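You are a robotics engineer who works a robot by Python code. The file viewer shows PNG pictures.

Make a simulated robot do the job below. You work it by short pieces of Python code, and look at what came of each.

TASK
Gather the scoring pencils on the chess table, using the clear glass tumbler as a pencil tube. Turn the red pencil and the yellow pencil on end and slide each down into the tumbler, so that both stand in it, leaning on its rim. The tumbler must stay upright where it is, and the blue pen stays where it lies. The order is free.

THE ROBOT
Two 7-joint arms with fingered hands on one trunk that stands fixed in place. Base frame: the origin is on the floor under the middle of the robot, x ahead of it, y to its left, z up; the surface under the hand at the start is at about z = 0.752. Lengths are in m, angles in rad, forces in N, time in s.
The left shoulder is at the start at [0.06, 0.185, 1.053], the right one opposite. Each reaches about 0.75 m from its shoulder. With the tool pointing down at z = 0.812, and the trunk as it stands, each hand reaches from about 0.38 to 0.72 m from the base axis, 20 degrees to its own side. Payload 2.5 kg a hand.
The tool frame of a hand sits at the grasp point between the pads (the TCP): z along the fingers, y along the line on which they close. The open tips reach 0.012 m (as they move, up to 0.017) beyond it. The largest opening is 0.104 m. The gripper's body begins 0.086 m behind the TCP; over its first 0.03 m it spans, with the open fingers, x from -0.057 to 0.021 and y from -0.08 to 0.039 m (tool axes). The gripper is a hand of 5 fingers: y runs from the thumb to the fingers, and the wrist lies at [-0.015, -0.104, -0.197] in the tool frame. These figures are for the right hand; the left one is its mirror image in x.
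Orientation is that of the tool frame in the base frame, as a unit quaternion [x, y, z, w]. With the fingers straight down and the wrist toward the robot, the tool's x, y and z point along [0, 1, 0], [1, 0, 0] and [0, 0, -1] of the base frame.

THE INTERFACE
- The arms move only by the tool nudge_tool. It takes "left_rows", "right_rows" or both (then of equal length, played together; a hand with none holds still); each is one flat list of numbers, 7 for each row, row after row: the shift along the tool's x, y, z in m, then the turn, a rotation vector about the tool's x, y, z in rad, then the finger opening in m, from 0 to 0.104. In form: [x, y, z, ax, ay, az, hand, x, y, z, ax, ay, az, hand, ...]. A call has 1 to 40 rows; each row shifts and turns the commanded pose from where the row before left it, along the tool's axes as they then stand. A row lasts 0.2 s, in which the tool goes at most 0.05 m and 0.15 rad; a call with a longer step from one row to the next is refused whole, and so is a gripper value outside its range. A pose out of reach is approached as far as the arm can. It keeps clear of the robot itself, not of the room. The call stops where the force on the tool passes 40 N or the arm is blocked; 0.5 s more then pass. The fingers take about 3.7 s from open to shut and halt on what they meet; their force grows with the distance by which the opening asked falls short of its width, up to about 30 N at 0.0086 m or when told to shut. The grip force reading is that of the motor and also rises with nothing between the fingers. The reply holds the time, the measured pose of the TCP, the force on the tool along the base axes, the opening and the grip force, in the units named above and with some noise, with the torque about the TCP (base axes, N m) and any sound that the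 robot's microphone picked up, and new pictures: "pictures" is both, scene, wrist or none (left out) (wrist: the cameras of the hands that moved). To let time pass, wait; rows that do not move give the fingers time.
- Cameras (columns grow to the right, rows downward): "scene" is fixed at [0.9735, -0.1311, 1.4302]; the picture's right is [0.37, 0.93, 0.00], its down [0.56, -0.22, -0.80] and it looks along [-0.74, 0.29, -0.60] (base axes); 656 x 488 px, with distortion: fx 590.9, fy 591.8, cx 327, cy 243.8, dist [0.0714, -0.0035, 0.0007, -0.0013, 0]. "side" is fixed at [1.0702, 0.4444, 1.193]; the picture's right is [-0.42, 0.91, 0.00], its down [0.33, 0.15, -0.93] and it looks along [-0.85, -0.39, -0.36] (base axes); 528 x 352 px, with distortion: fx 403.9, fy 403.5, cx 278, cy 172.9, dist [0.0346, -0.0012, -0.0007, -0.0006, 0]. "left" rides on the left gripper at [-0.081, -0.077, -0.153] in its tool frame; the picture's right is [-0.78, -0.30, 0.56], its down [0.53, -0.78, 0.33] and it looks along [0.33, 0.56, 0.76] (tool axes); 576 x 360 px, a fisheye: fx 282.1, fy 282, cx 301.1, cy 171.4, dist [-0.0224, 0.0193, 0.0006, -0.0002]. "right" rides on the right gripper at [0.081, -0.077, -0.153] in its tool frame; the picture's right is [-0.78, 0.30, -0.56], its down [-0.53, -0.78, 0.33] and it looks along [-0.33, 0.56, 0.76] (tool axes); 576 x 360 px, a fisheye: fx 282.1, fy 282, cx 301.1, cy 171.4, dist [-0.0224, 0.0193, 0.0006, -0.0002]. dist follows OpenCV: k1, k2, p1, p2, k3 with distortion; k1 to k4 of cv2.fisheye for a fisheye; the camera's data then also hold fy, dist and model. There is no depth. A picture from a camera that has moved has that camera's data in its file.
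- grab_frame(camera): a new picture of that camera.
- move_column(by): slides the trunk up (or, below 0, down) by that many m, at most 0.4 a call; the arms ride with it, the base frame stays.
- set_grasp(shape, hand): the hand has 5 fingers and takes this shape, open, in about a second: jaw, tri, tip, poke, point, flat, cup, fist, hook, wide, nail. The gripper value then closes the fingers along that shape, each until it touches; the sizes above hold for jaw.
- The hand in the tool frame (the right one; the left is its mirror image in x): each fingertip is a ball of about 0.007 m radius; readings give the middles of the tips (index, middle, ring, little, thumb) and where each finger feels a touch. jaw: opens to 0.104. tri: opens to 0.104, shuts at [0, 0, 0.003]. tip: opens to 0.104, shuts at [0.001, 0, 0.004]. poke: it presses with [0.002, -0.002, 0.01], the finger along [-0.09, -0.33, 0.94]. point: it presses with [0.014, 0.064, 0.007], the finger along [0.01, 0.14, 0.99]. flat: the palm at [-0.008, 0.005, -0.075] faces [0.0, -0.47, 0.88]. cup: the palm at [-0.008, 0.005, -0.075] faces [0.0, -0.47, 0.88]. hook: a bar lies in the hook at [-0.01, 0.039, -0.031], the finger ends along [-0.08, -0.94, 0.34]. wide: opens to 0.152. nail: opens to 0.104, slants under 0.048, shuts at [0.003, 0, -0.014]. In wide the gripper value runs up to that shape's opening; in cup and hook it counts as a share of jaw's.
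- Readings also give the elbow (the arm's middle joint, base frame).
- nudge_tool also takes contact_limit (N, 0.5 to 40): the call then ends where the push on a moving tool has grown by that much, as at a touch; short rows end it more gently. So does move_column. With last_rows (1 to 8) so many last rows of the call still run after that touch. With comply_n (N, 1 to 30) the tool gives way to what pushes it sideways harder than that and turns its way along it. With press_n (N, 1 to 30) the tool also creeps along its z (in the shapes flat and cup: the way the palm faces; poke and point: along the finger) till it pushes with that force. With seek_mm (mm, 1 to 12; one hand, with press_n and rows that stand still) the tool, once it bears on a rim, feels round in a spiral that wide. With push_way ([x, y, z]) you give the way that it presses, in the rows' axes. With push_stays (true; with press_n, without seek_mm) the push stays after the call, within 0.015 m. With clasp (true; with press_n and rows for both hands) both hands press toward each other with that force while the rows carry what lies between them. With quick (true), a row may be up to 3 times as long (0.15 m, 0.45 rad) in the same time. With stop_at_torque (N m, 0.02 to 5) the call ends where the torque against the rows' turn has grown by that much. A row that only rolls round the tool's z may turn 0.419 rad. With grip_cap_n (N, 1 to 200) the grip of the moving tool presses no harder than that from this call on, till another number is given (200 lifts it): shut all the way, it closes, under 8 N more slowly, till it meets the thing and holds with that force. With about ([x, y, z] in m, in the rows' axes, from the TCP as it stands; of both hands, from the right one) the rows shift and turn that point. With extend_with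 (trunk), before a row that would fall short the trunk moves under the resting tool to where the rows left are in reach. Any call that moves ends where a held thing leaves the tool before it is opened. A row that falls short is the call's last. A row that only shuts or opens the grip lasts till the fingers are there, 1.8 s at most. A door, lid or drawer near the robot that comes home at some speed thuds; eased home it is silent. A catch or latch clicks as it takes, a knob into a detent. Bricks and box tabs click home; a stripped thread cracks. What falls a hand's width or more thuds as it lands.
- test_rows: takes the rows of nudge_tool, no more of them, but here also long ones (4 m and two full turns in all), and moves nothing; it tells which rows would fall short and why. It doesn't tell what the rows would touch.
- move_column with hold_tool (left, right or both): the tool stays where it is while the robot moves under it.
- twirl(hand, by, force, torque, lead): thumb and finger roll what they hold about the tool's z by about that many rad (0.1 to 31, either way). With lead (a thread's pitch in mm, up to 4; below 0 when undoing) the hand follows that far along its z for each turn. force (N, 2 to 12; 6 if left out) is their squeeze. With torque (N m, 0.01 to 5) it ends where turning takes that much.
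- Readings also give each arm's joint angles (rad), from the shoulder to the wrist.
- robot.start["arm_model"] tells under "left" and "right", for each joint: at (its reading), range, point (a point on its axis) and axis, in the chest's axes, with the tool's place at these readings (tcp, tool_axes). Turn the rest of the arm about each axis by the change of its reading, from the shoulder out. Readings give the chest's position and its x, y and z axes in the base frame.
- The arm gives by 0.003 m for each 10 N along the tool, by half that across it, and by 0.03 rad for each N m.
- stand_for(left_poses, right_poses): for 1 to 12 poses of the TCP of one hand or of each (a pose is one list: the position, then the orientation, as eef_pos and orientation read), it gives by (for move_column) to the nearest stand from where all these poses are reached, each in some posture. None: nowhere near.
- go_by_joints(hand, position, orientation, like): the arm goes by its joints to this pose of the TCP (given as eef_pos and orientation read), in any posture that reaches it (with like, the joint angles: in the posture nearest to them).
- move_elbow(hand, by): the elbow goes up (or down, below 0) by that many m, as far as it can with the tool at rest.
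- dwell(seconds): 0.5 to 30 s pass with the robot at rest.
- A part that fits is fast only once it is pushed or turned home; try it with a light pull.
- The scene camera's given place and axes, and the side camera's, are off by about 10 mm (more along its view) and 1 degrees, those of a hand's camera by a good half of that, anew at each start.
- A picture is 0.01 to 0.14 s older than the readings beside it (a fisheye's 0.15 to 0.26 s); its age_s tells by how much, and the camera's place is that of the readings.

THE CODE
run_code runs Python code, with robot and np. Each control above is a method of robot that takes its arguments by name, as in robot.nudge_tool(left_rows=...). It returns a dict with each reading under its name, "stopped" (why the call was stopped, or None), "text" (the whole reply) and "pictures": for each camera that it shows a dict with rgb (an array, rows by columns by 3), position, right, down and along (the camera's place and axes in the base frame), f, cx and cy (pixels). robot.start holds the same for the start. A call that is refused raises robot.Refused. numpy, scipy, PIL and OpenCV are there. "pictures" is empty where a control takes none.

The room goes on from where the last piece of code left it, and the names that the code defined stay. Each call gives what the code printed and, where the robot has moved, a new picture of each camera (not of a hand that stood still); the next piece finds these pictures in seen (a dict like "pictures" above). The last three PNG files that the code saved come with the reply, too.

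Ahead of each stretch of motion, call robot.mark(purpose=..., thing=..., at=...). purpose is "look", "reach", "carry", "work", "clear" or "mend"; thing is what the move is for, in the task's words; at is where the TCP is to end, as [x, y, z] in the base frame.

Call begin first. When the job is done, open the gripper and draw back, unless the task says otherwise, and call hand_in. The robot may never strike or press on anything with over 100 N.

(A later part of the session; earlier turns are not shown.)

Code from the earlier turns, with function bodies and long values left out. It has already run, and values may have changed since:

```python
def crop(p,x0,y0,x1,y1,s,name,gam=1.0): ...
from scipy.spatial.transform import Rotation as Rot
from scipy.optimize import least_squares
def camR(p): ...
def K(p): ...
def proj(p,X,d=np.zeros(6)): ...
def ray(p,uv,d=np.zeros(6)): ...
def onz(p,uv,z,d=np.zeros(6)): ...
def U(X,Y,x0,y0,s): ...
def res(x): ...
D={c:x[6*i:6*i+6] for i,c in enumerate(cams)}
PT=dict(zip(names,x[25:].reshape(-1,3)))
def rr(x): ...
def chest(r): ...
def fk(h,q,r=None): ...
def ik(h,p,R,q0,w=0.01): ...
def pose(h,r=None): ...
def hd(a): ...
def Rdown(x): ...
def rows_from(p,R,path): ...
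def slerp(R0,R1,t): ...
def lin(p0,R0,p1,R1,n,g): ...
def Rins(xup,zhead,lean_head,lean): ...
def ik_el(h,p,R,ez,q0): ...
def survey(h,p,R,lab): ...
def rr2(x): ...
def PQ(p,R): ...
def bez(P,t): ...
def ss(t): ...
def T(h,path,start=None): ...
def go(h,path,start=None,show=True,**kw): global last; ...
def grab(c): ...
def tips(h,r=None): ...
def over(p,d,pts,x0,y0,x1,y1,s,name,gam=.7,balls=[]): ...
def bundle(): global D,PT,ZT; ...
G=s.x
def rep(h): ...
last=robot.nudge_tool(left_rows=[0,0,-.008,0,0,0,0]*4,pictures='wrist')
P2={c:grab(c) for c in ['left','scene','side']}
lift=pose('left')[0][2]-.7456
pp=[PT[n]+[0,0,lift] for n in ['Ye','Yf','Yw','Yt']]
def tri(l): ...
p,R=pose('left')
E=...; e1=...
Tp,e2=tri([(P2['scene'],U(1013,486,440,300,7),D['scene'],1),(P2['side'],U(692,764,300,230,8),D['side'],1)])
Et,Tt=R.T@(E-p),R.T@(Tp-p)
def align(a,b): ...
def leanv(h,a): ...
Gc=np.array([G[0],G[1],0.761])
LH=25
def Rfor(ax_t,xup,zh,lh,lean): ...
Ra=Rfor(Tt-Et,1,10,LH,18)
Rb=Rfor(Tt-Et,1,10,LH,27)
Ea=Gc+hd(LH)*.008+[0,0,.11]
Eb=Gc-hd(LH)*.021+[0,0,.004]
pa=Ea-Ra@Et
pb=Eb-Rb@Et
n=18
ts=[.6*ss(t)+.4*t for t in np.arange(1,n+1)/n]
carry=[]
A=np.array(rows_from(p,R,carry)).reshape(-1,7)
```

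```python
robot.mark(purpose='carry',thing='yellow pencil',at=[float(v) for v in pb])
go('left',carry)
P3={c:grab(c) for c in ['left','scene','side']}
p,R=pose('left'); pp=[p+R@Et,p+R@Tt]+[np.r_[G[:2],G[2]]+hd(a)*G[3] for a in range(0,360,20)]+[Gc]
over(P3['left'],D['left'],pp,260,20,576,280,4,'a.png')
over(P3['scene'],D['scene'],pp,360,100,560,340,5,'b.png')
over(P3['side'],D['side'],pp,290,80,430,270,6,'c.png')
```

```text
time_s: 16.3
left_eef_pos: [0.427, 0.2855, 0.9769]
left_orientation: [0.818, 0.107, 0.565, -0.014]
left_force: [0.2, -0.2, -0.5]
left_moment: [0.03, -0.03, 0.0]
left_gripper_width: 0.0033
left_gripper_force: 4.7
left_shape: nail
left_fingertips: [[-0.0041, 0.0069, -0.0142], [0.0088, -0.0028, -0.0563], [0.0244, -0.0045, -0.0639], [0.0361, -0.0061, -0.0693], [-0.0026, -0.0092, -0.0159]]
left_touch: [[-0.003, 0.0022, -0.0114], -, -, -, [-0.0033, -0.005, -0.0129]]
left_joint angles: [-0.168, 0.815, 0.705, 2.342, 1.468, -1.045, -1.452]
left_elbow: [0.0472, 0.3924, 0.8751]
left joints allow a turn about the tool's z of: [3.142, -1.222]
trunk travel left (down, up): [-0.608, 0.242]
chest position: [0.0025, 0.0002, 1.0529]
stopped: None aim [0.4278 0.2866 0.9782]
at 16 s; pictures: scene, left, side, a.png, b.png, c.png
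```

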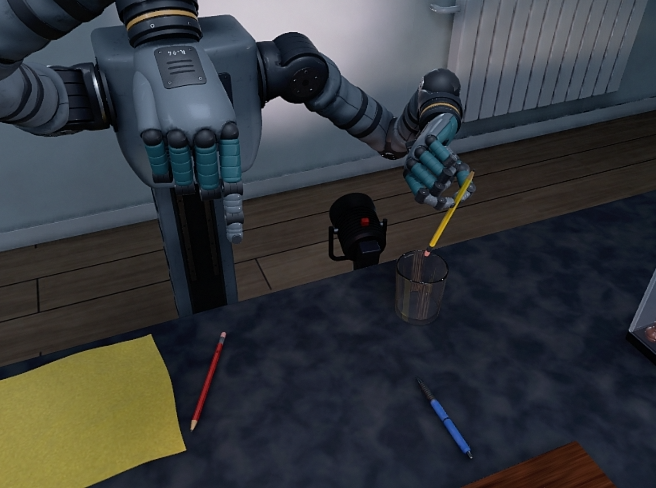

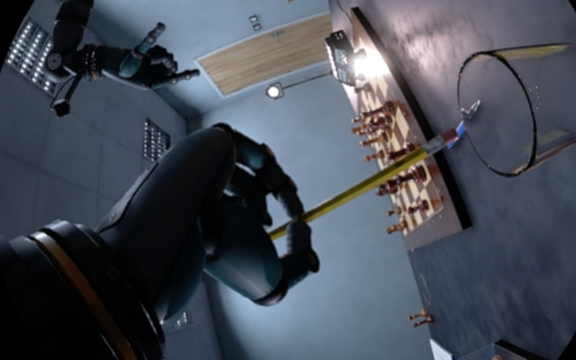

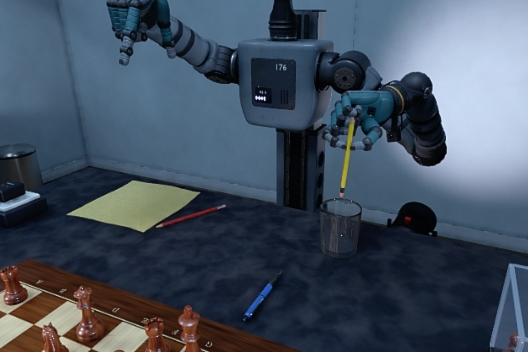

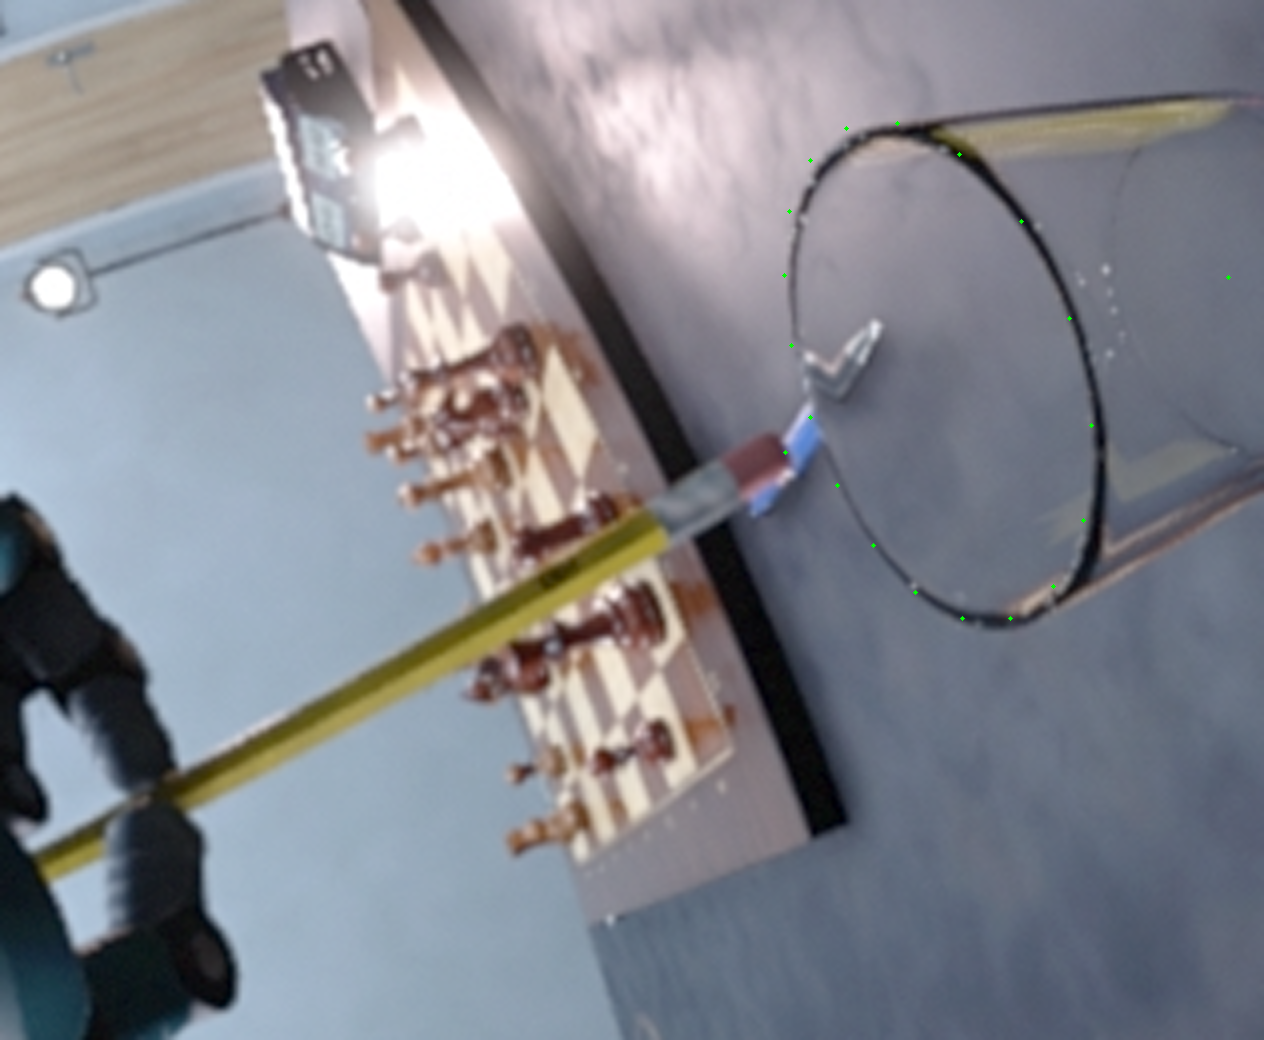

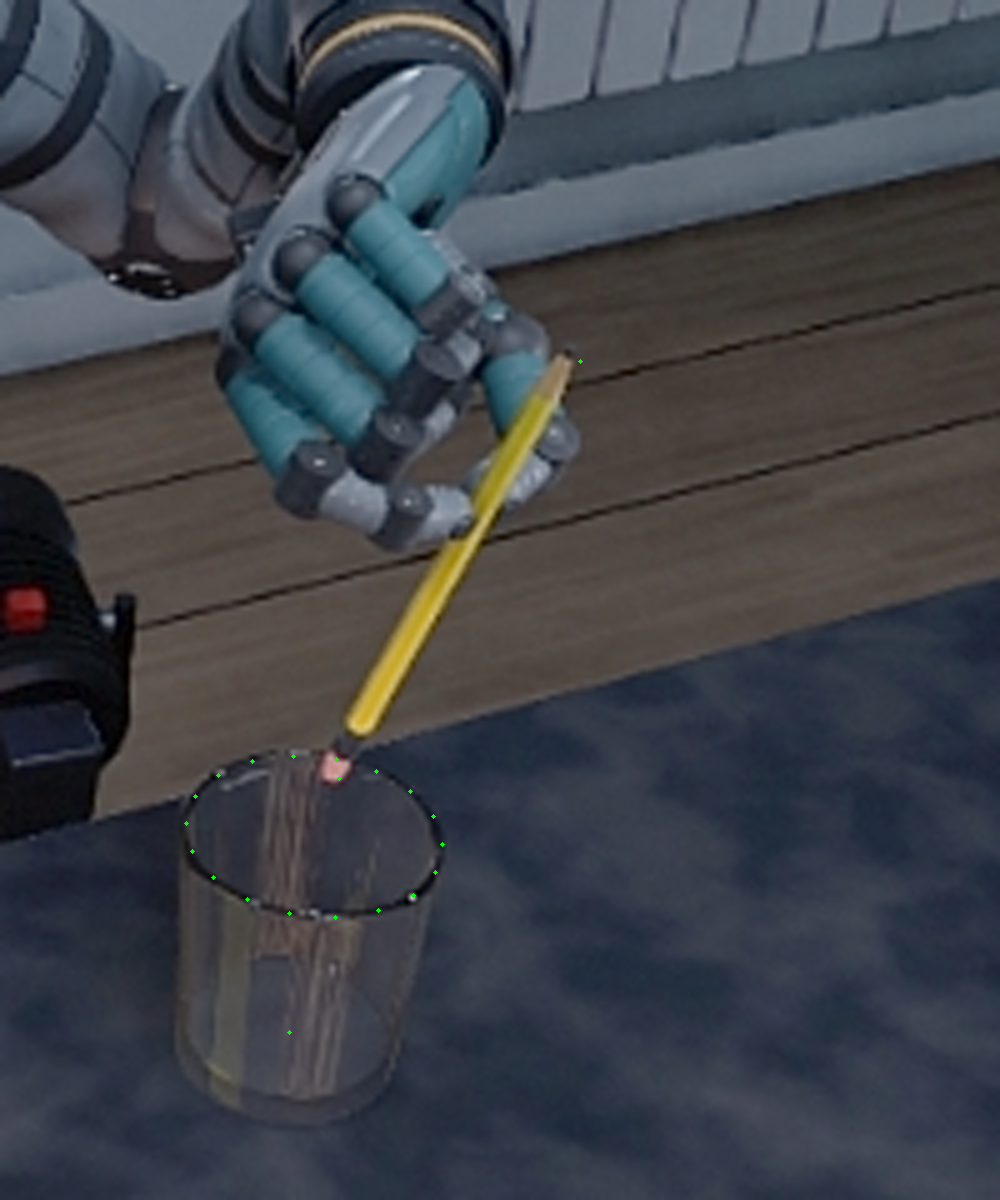

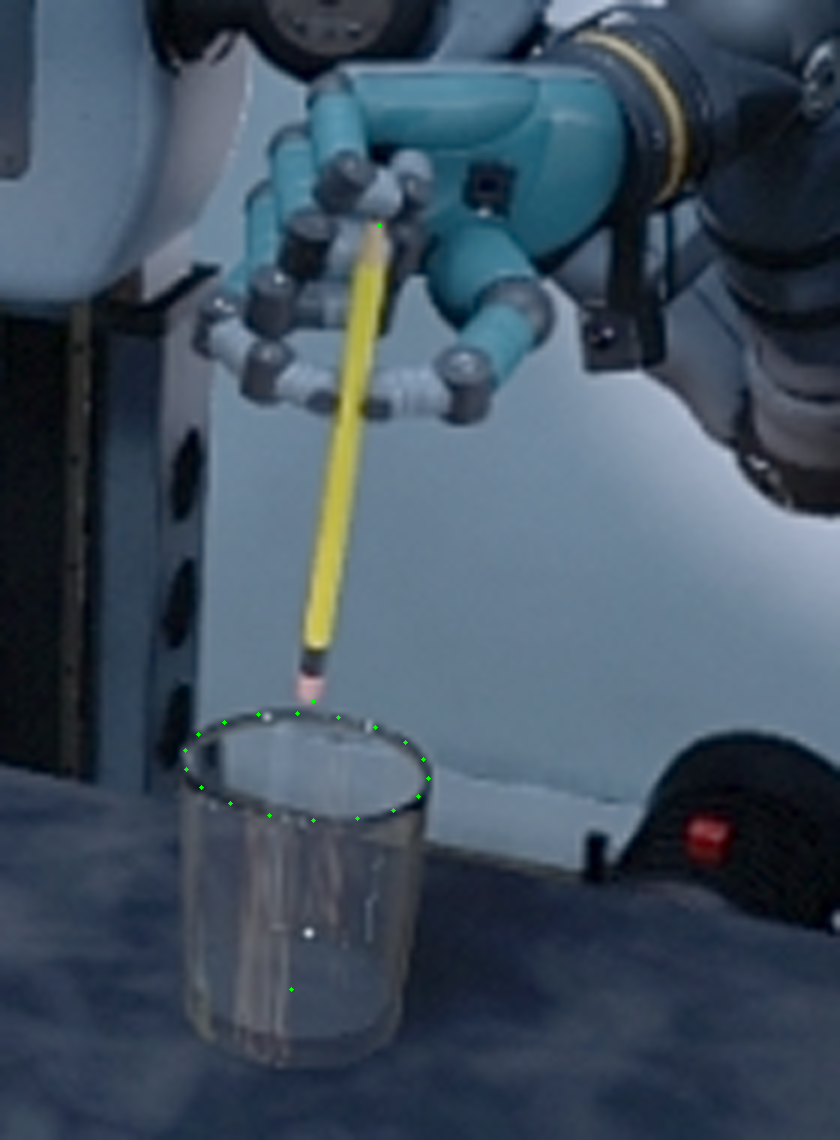

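```python
sc3=(360,100,5); si3=(290,80,6); l3=(260,20,4)
p,R=pose('left')
def t2(a,b): 
    X,e=tri([(P3['scene'],U(*a,*sc3),D['scene'],1),(P3['side'],U(*b,*si3),D['side'],1)]); return R.T@(X-p),e
J={}
for n,a,b in [('thIP',(555,440),(465,385)),('ixDIP',(402,515),(263,370)),('thMCP',(515,345),(518,312)),('ixPIP',(308,483),(218,325)),('E',(333,780),(309,701)),('T',(571,351),(376,220)),('pinch',(482,512),(350,398)),('midPIP',(385,445),(271,303)),('ringPIP',(430,372),(308,245)),('litPIP',(450,308),(343,178))]:
    J[n],e=t2(a,b); print(n,J[n].round(4),e)
X,e=tri([(P3['left'],U(785,452,*l3),D['left'],4),(P3['scene'],U(333,780,*sc3),D['scene'],1),(P3['side'],U(309,701,*si3),D['side'],1)]); Et=R.T@(X-p); Tt=J['T']; print(Et,e,np.linalg.norm(Et-Tt))
rimL=[U(*q,*l3) for q in [(792,280),(815,175),(900,131),(1000,190),(1075,310),(1103,470),(1080,580),(1000,622),(920,592),(838,487)]]
def rr3(x): return rr(x)+[2*(np.linalg.norm(onz(P3['left'],uv,x[2],D['left'])[:2]-x[:2])-x[3]) for uv in rimL]
s=least_squares(rr3,G); print(s.x.round(4)); G=s.x; Gc=np.array([G[0],G[1],.761])
for zh,LH,lean in [(10,25,27),(15,20,27),(15,20,30),(12,15,29)]:
    Rb=Rfor(Tt-Et,1,zh,LH,lean); Eb=Gc-hd(LH)*.022+[0,0,.004]; pb=Eb-Rb@Et
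    print(zh,LH,lean,{n:(round(float(np.linalg.norm((pb+Rb@J[n]-Gc)[:2])),3),round(float((pb+Rb@J[n])[2]),3)) for n in ['thIP','ixDIP','thMCP','ixPIP','pinch']})
    print(T('left',lin(p,R,pb,Rb,6,0)+[(pb-Rb[:,2]*.025+[0,0,.005],Rb,.03)]))
```

```text
thIP [ 0.0059 -0.0332 -0.0219] [0.002, 0.002]
ixDIP [ 0.0013  0.0243 -0.0172] [0.0005, 0.0005]
thMCP [ 0.0075 -0.0443 -0.0557] [0.0007, 0.0007]
ixPIP [-0.0018  0.041  -0.0375] [0.0003, 0.0003]
E [-0.1168 -0.0043 -0.0032] [0.0001, 0.0001]
T [ 0.0591 -0.0006 -0.0165] [0.0006, 0.0006]
pinch [ 0.0004 -0.0015 -0.0117] [0.0002, 0.0002]
midPIP [ 0.0136  0.0258 -0.0325] [0.0002, 0.0002]
ringPIP [ 0.0333  0.0175 -0.0374] [0.0012, 0.0012]
litPIP [ 0.0491  0.0117 -0.0468] [0.0007, 0.0007]
[-0.11608418 -0.00504163 -0.00230501] [0.0005, 0.0013, 0.0007] 0.17584794670757656
[0.3781 0.2706 0.8441 0.0389]
10 25 27 {'thIP': (0.046, 0.875), 'ixDIP': (0.032, 0.876), 'thMCP': (0.053, 0.892), 'ixPIP': (0.035, 0.886), 'pinch': (0.031, 0.869)}
every row is in reach
15 20 27 {'thIP': (0.042, 0.877), 'ixDIP': (0.036, 0.874), 'thMCP': (0.046, 0.896), 'ixPIP': (0.041, 0.883), 'pinch': (0.031, 0.869)}
every row is in reach
15 20 30 {'thIP': (0.046, 0.874), 'ixDIP': (0.04, 0.872), 'thMCP': (0.047, 0.894), 'ixPIP': (0.042, 0.882), 'pinch': (0.036, 0.866)}
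every row is in reach
12 15 29 {'thIP': (0.044, 0.876), 'ixDIP': (0.04, 0.872), 'thMCP': (0.045, 0.896), 'ixPIP': (0.043, 0.882), 'pinch': (0.035, 0.867)}
every row is in reach
at 16 s; pictures: scene, side
```

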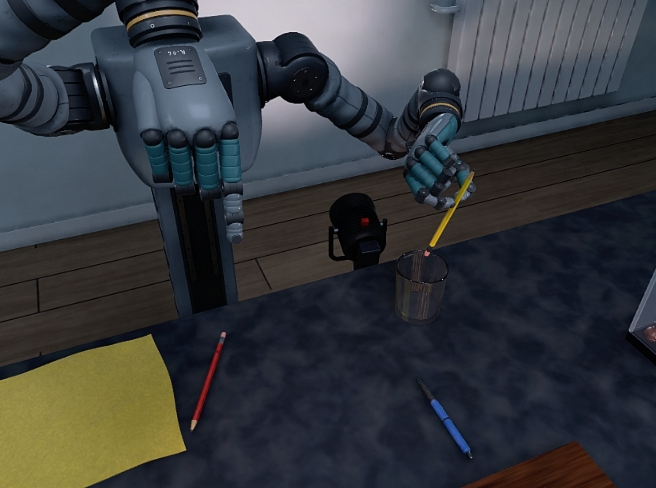

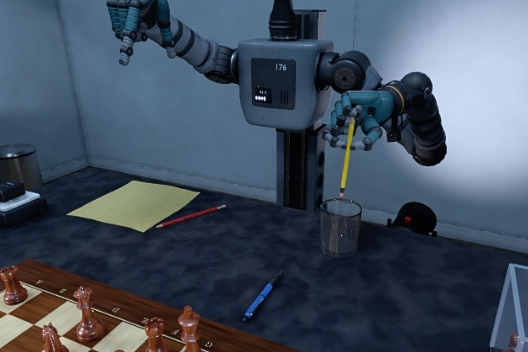

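```python
LH=25
Rb=Rfor(Tt-Et,1,10,LH,31.5); Eb=Gc-hd(LH)*.023+[0,0,.0045]; pb=Eb-Rb@Et
p,R=pose('left'); E0=p+R@Et
n=10; ts=[.8*ss(t)+.2*t for t in np.arange(1,n+1)/n]
ins=[]
for t in ts:
    Rr=slerp(R,Rb,t); Ee=E0+(Eb-E0)*t; u=Rr@(Tt-Et); 
    if Ee[2]<G[2]: assert np.linalg.norm((Ee+u*(G[2]-Ee[2])/u[2]-Gc)[:2])<.027
    ins.append((Ee-Rr@Et,Rr,0))
r=T('left',ins); assert r.startswith('every'),r
robot.mark(purpose='carry',thing='yellow pencil',at=[float(v) for v in pb])
go('left',ins)
P4={c:grab(c) for c in ['left','scene','side']}
p,R=pose('left'); print((p+R@Et).round(4),Eb.round(4))
ring=lambda: [np.r_[G[:2],G[2]]+hd(a)*G[3] for a in range(0,360,20)]+[Gc+hd(a)*.032 for a in range(0,360,20)]
pp=[p+R@Et,p+R@Tt]+ring()
over(P4['left'],D['left'],pp,260,60,540,280,4,'a.png')
over(P4['scene'],D['scene'],pp,370,190,490,340,7,'b.png')
over(P4['side'],D['side'],pp,300,150,400,270,8,'c.png')
```

```text
time_s: 18.7
left_eef_pos: [0.425, 0.283, 0.8577]
left_orientation: [0.875, 0.137, 0.463, 0.018]
left_force: [-1.1, 0.7, 0.2]
left_moment: [-0.01, -0.01, -0.03]
left_gripper_width: 0.0031
left_gripper_force: 5.4
left_shape: nail
left_fingertips: [[-0.0041, 0.0069, -0.0142], [0.0088, -0.0028, -0.0563], [0.0244, -0.0045, -0.0639], [0.0361, -0.0061, -0.0693], [-0.0026, -0.0092, -0.0159]]
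left_touch: [[-0.0028, 0.002, -0.0111], -, -, -, [-0.0029, -0.0051, -0.0131]]
left_joint angles: [-0.3, 0.686, 0.552, 2.201, 1.45, -1.009, -1.58]
left_elbow: [0.0163, 0.3608, 0.8527]
left joints allow a turn about the tool's z of: [3.665, -1.222]
trunk travel left (down, up): [-0.608, 0.242]
chest position: [0.0024, 0.0001, 1.0529]
stopped: None aim [0.4224 0.2857 0.8585]
[0.3601 0.2578 0.7646] [0.3572 0.2609 0.7655]
at 19 s; pictures: scene, left, side, a.png, b.png, c.png
```

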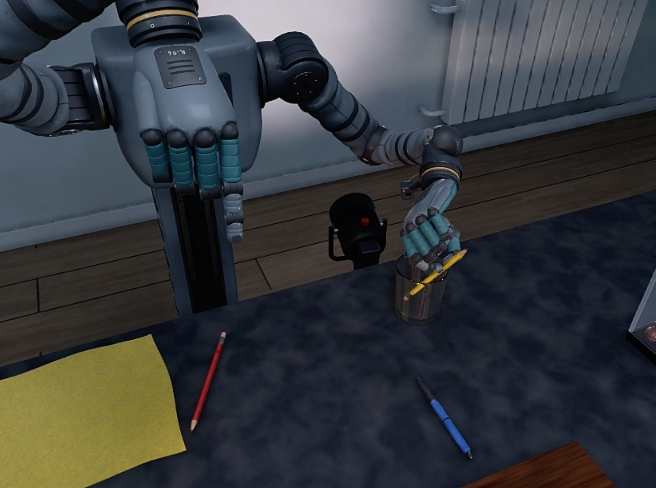

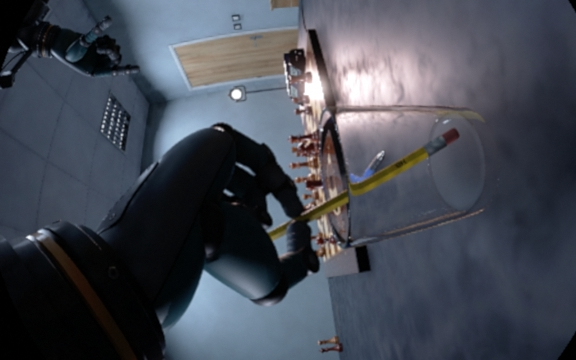

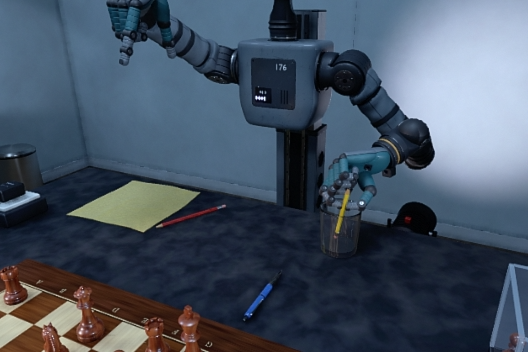

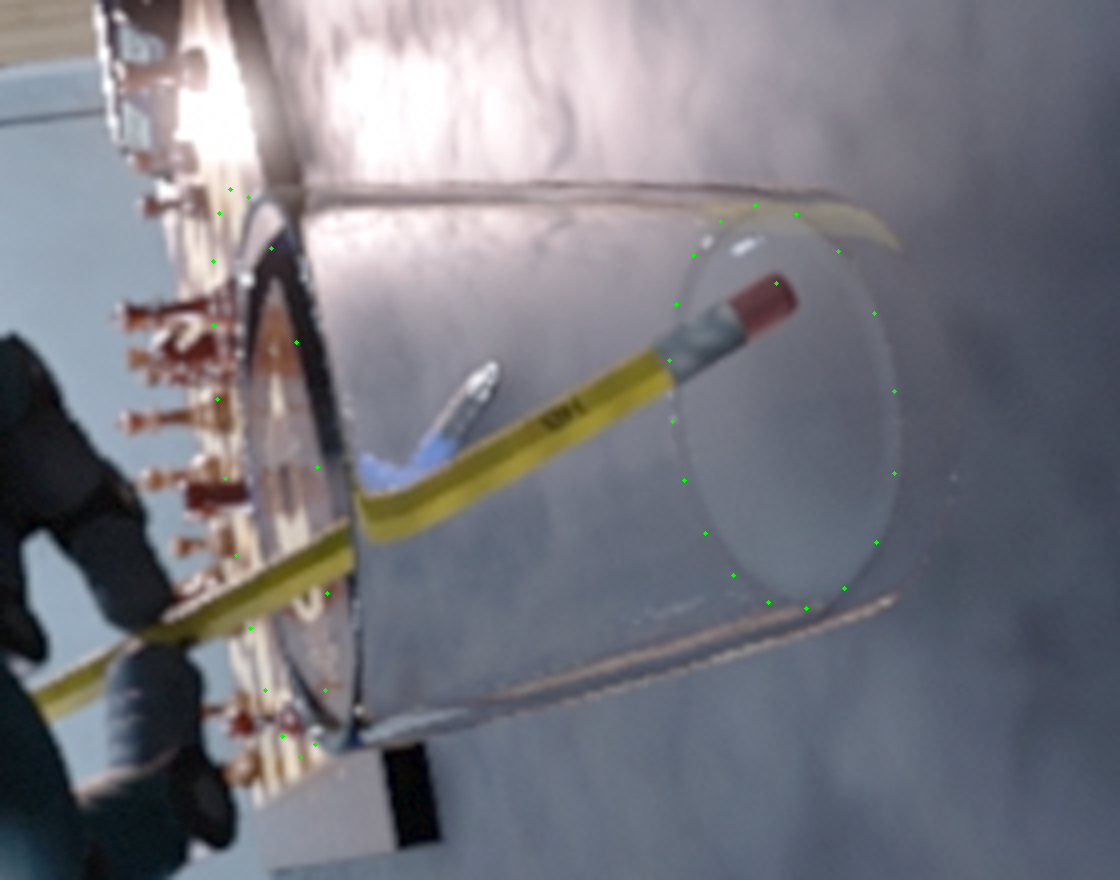

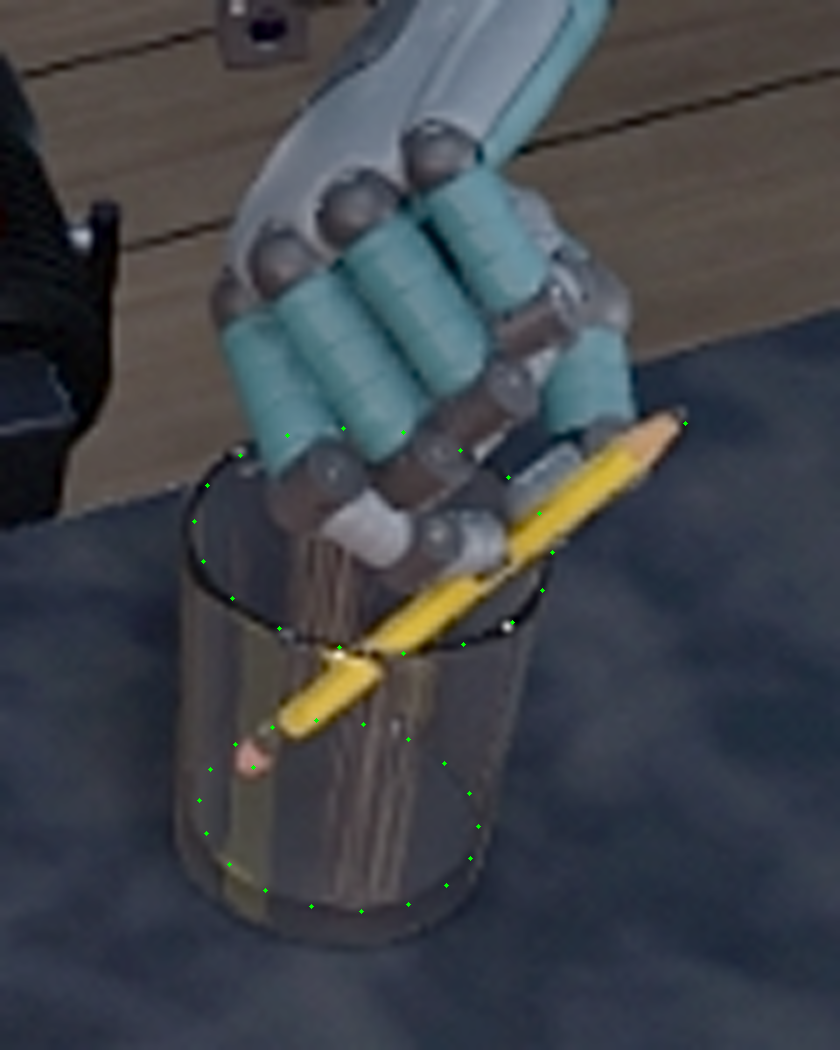

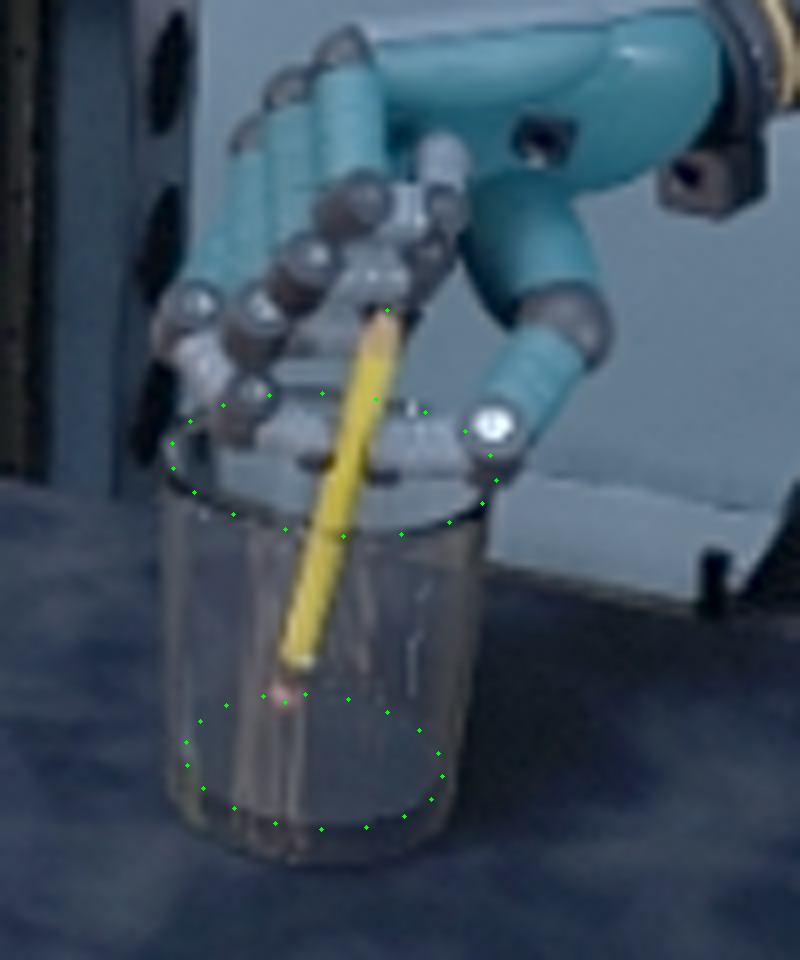

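```python
p,R=pose('left'); t=p-[0,0,.003]
go('left',[(t,R,0)],show=False); print(last['left_force'],last['stopped'])
robot.mark(purpose='clear',thing='yellow pencil',at=[0.36,0.43,0.98])
last=robot.nudge_tool(left_rows=[0,0,0,0,0,0,.026]); rep('left')
P5={c:grab(c) for c in ['left','scene','side']}
over(P5['left'],D['left'],ring(),260,60,540,280,4,'a.png')
over(P5['scene'],D['scene'],ring(),370,190,490,340,7,'b.png')
over(P5['side'],D['side'],ring(),300,150,400,270,8,'c.png')
```

```text
[-0.5, 0.4, 0.2] None
time_s: 20.8
left_eef_pos: [0.4232, 0.284, 0.8554]
left_orientation: [0.875, 0.137, 0.463, 0.018]
left_force: [-0.6, 1.1, -0.3]
left_mean force: [0.06, 0.19, 0.04]
left_moment: [-0.01, 0.0, -0.02]
left_gripper_width: 0.0263
left_gripper_force: 0.0
left_shape: nail
left_fingertips: [[-0.0018, 0.0201, -0.0138], [0.0081, -0.0039, -0.0481], [0.0247, -0.0075, -0.0558], [0.0365, -0.0078, -0.0629], [-0.0031, -0.0222, -0.0143]]
left_joint angles: [-0.307, 0.681, 0.555, 2.199, 1.454, -1.009, -1.59]
left_elbow: [0.0147, 0.3636, 0.8504]
left joints allow a turn about the tool's z of: [3.665, -1.222]
stopped: None
at 21 s; pictures: scene, left, side, a.png, b.png, c.png
```

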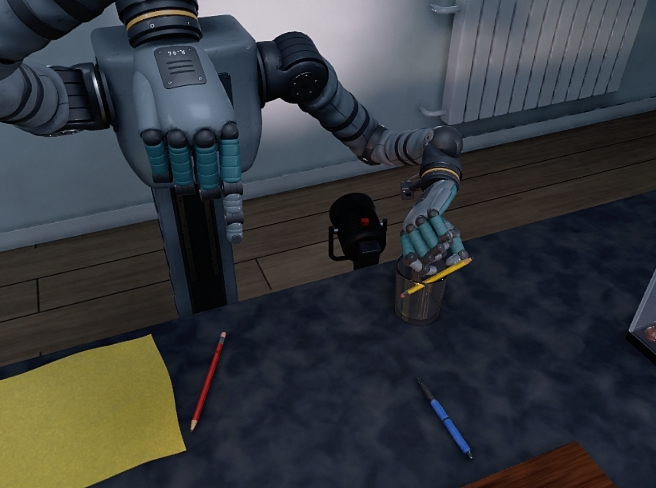

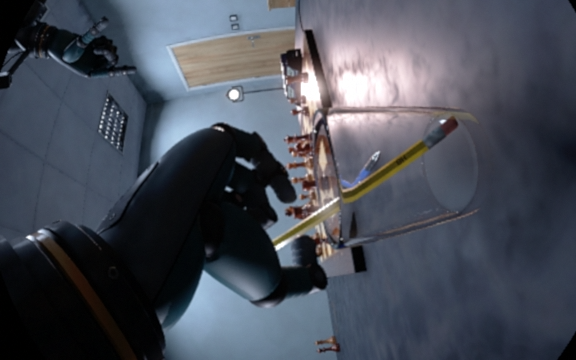

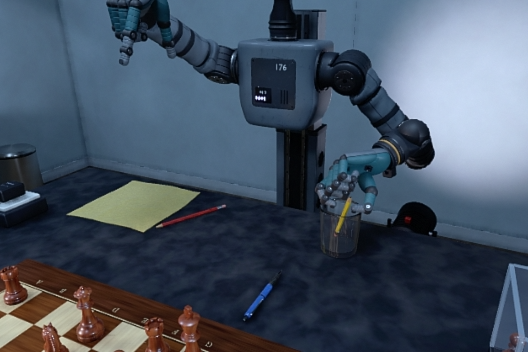

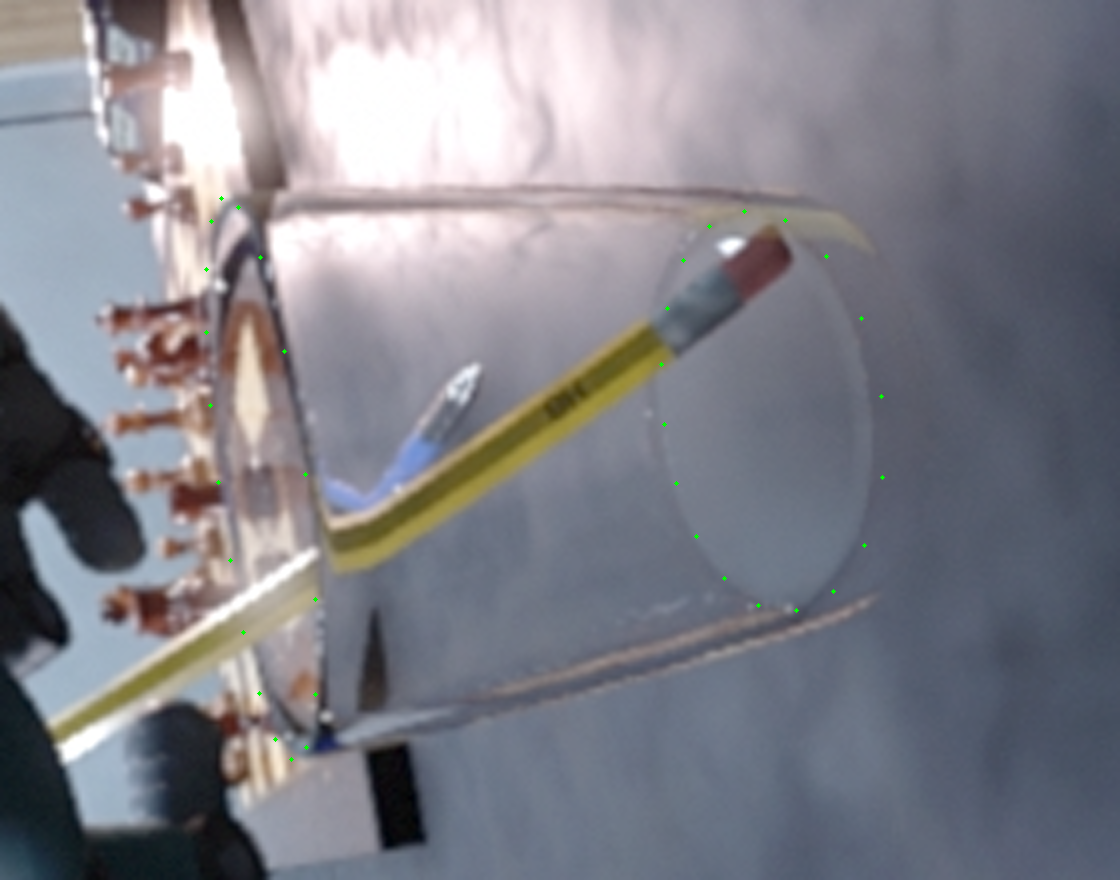

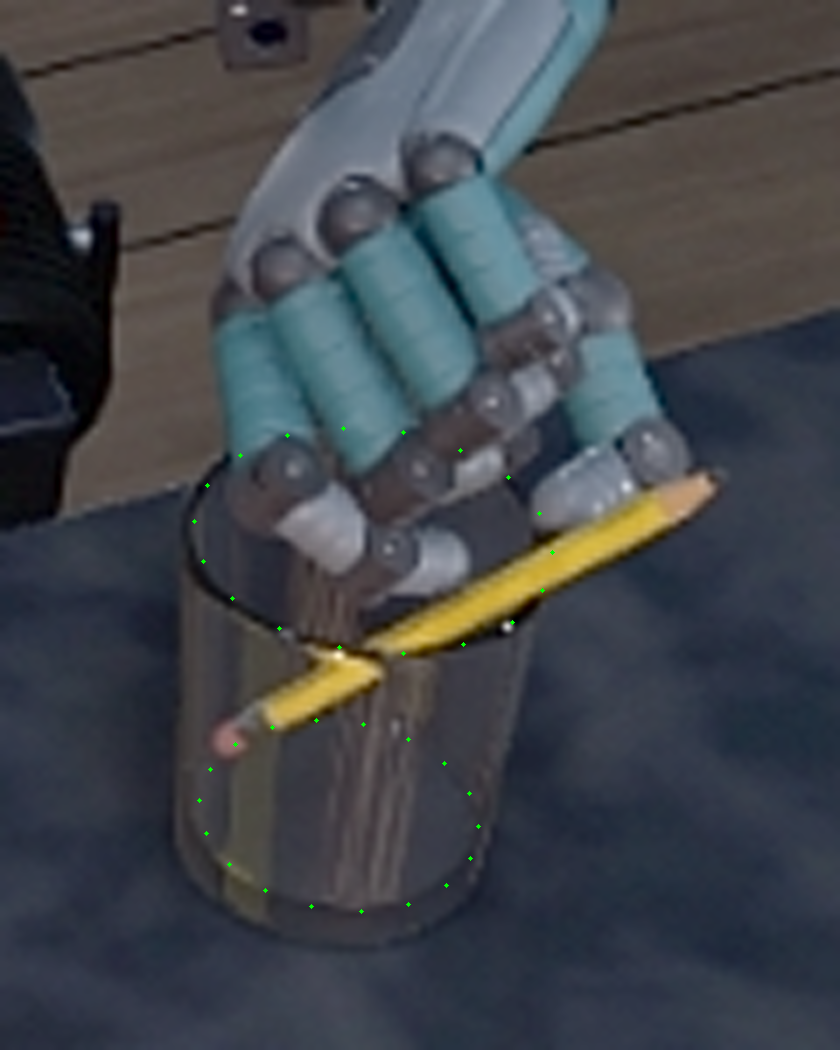

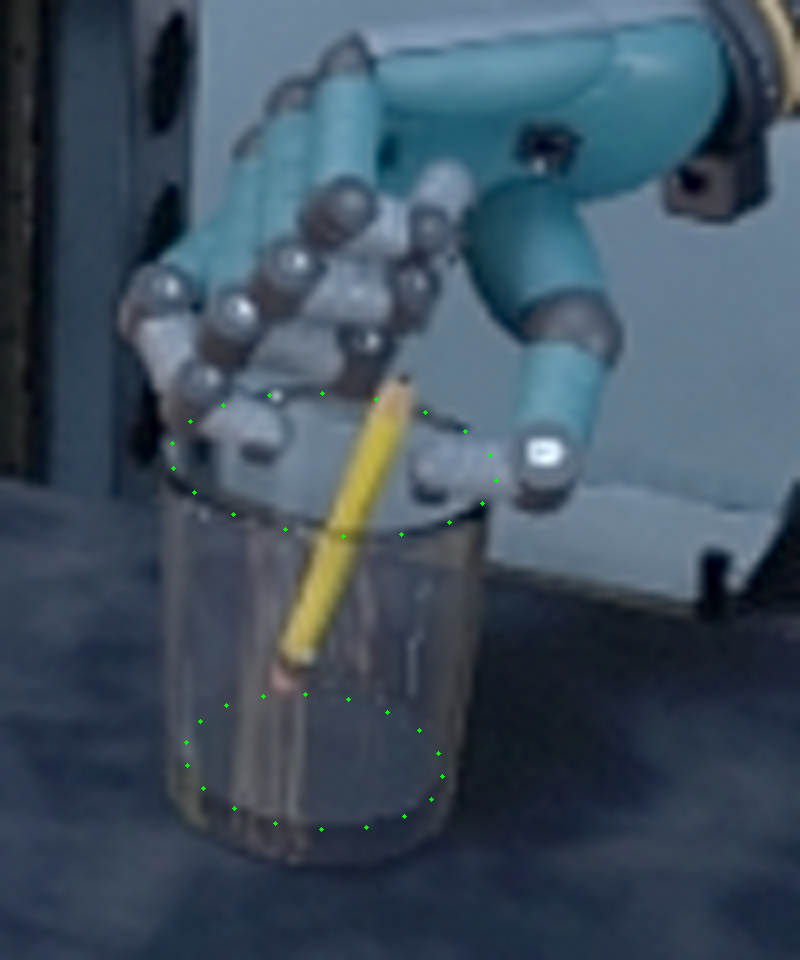

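```python
p,R=pose('left')
pk=np.array([.40,.44,.98]); Rk=slerp(R,Rdown(hd(75)),.5)
n=12; ts=[.7*ss(t)+.3*t for t in np.arange(1,n+1)/n]
ret=[(bez([p,p-R[:,2]*.045+[0,0,.035],[.39,.33,.98],pk],t),slerp(R,Rk,ss((t-.15)/.85)),.026 if t<.2 else .07) for t in ts]
r=T('left',ret); print(r); assert r.startswith('every')
robot.mark(purpose='clear',thing='yellow pencil',at=[float(v) for v in pk])
go('left',ret)
P6={c:grab(c) for c in ['left','scene','side']}
over(P6['left'],D['left'],ring(),340,0,576,200,5,'a.png')
over(P6['scene'],D['scene'],ring(),370,220,490,340,8,'b.png')
over(P6['side'],D['side'],ring(),300,170,400,270,9,'c.png')
```

```text
every row is in reach
time_s: 23.7
left_eef_pos: [0.4007, 0.4401, 0.9819]
left_orientation: [0.884, 0.395, 0.248, 0.008]
left_force: [-0.5, -0.2, 0.2]
left_moment: [0.02, -0.02, -0.02]
left_gripper_width: 0.0706
left_gripper_force: 0.0
left_shape: nail
left_fingertips: [[0.0002, 0.0417, 0.0034], [0.0081, -0.0039, -0.0481], [0.0247, -0.0075, -0.0558], [0.0356, -0.0084, -0.0616], [0.001, -0.0428, 0.0019]]
left_joint angles: [-0.18, 1.211, 0.92, 1.772, 1.646, -1.419, -0.887]
left_elbow: [0.0557, 0.4462, 0.9722]
left joints allow a turn about the tool's z of: [2.443, -1.92]
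trunk travel left (down, up): [-0.608, 0.242]
chest position: [0.0039, 0.0014, 1.0524]
stopped: None aim [0.4  0.44 0.98]
at 24 s; pictures: scene, left, side, a.png, b.png, c.png
```

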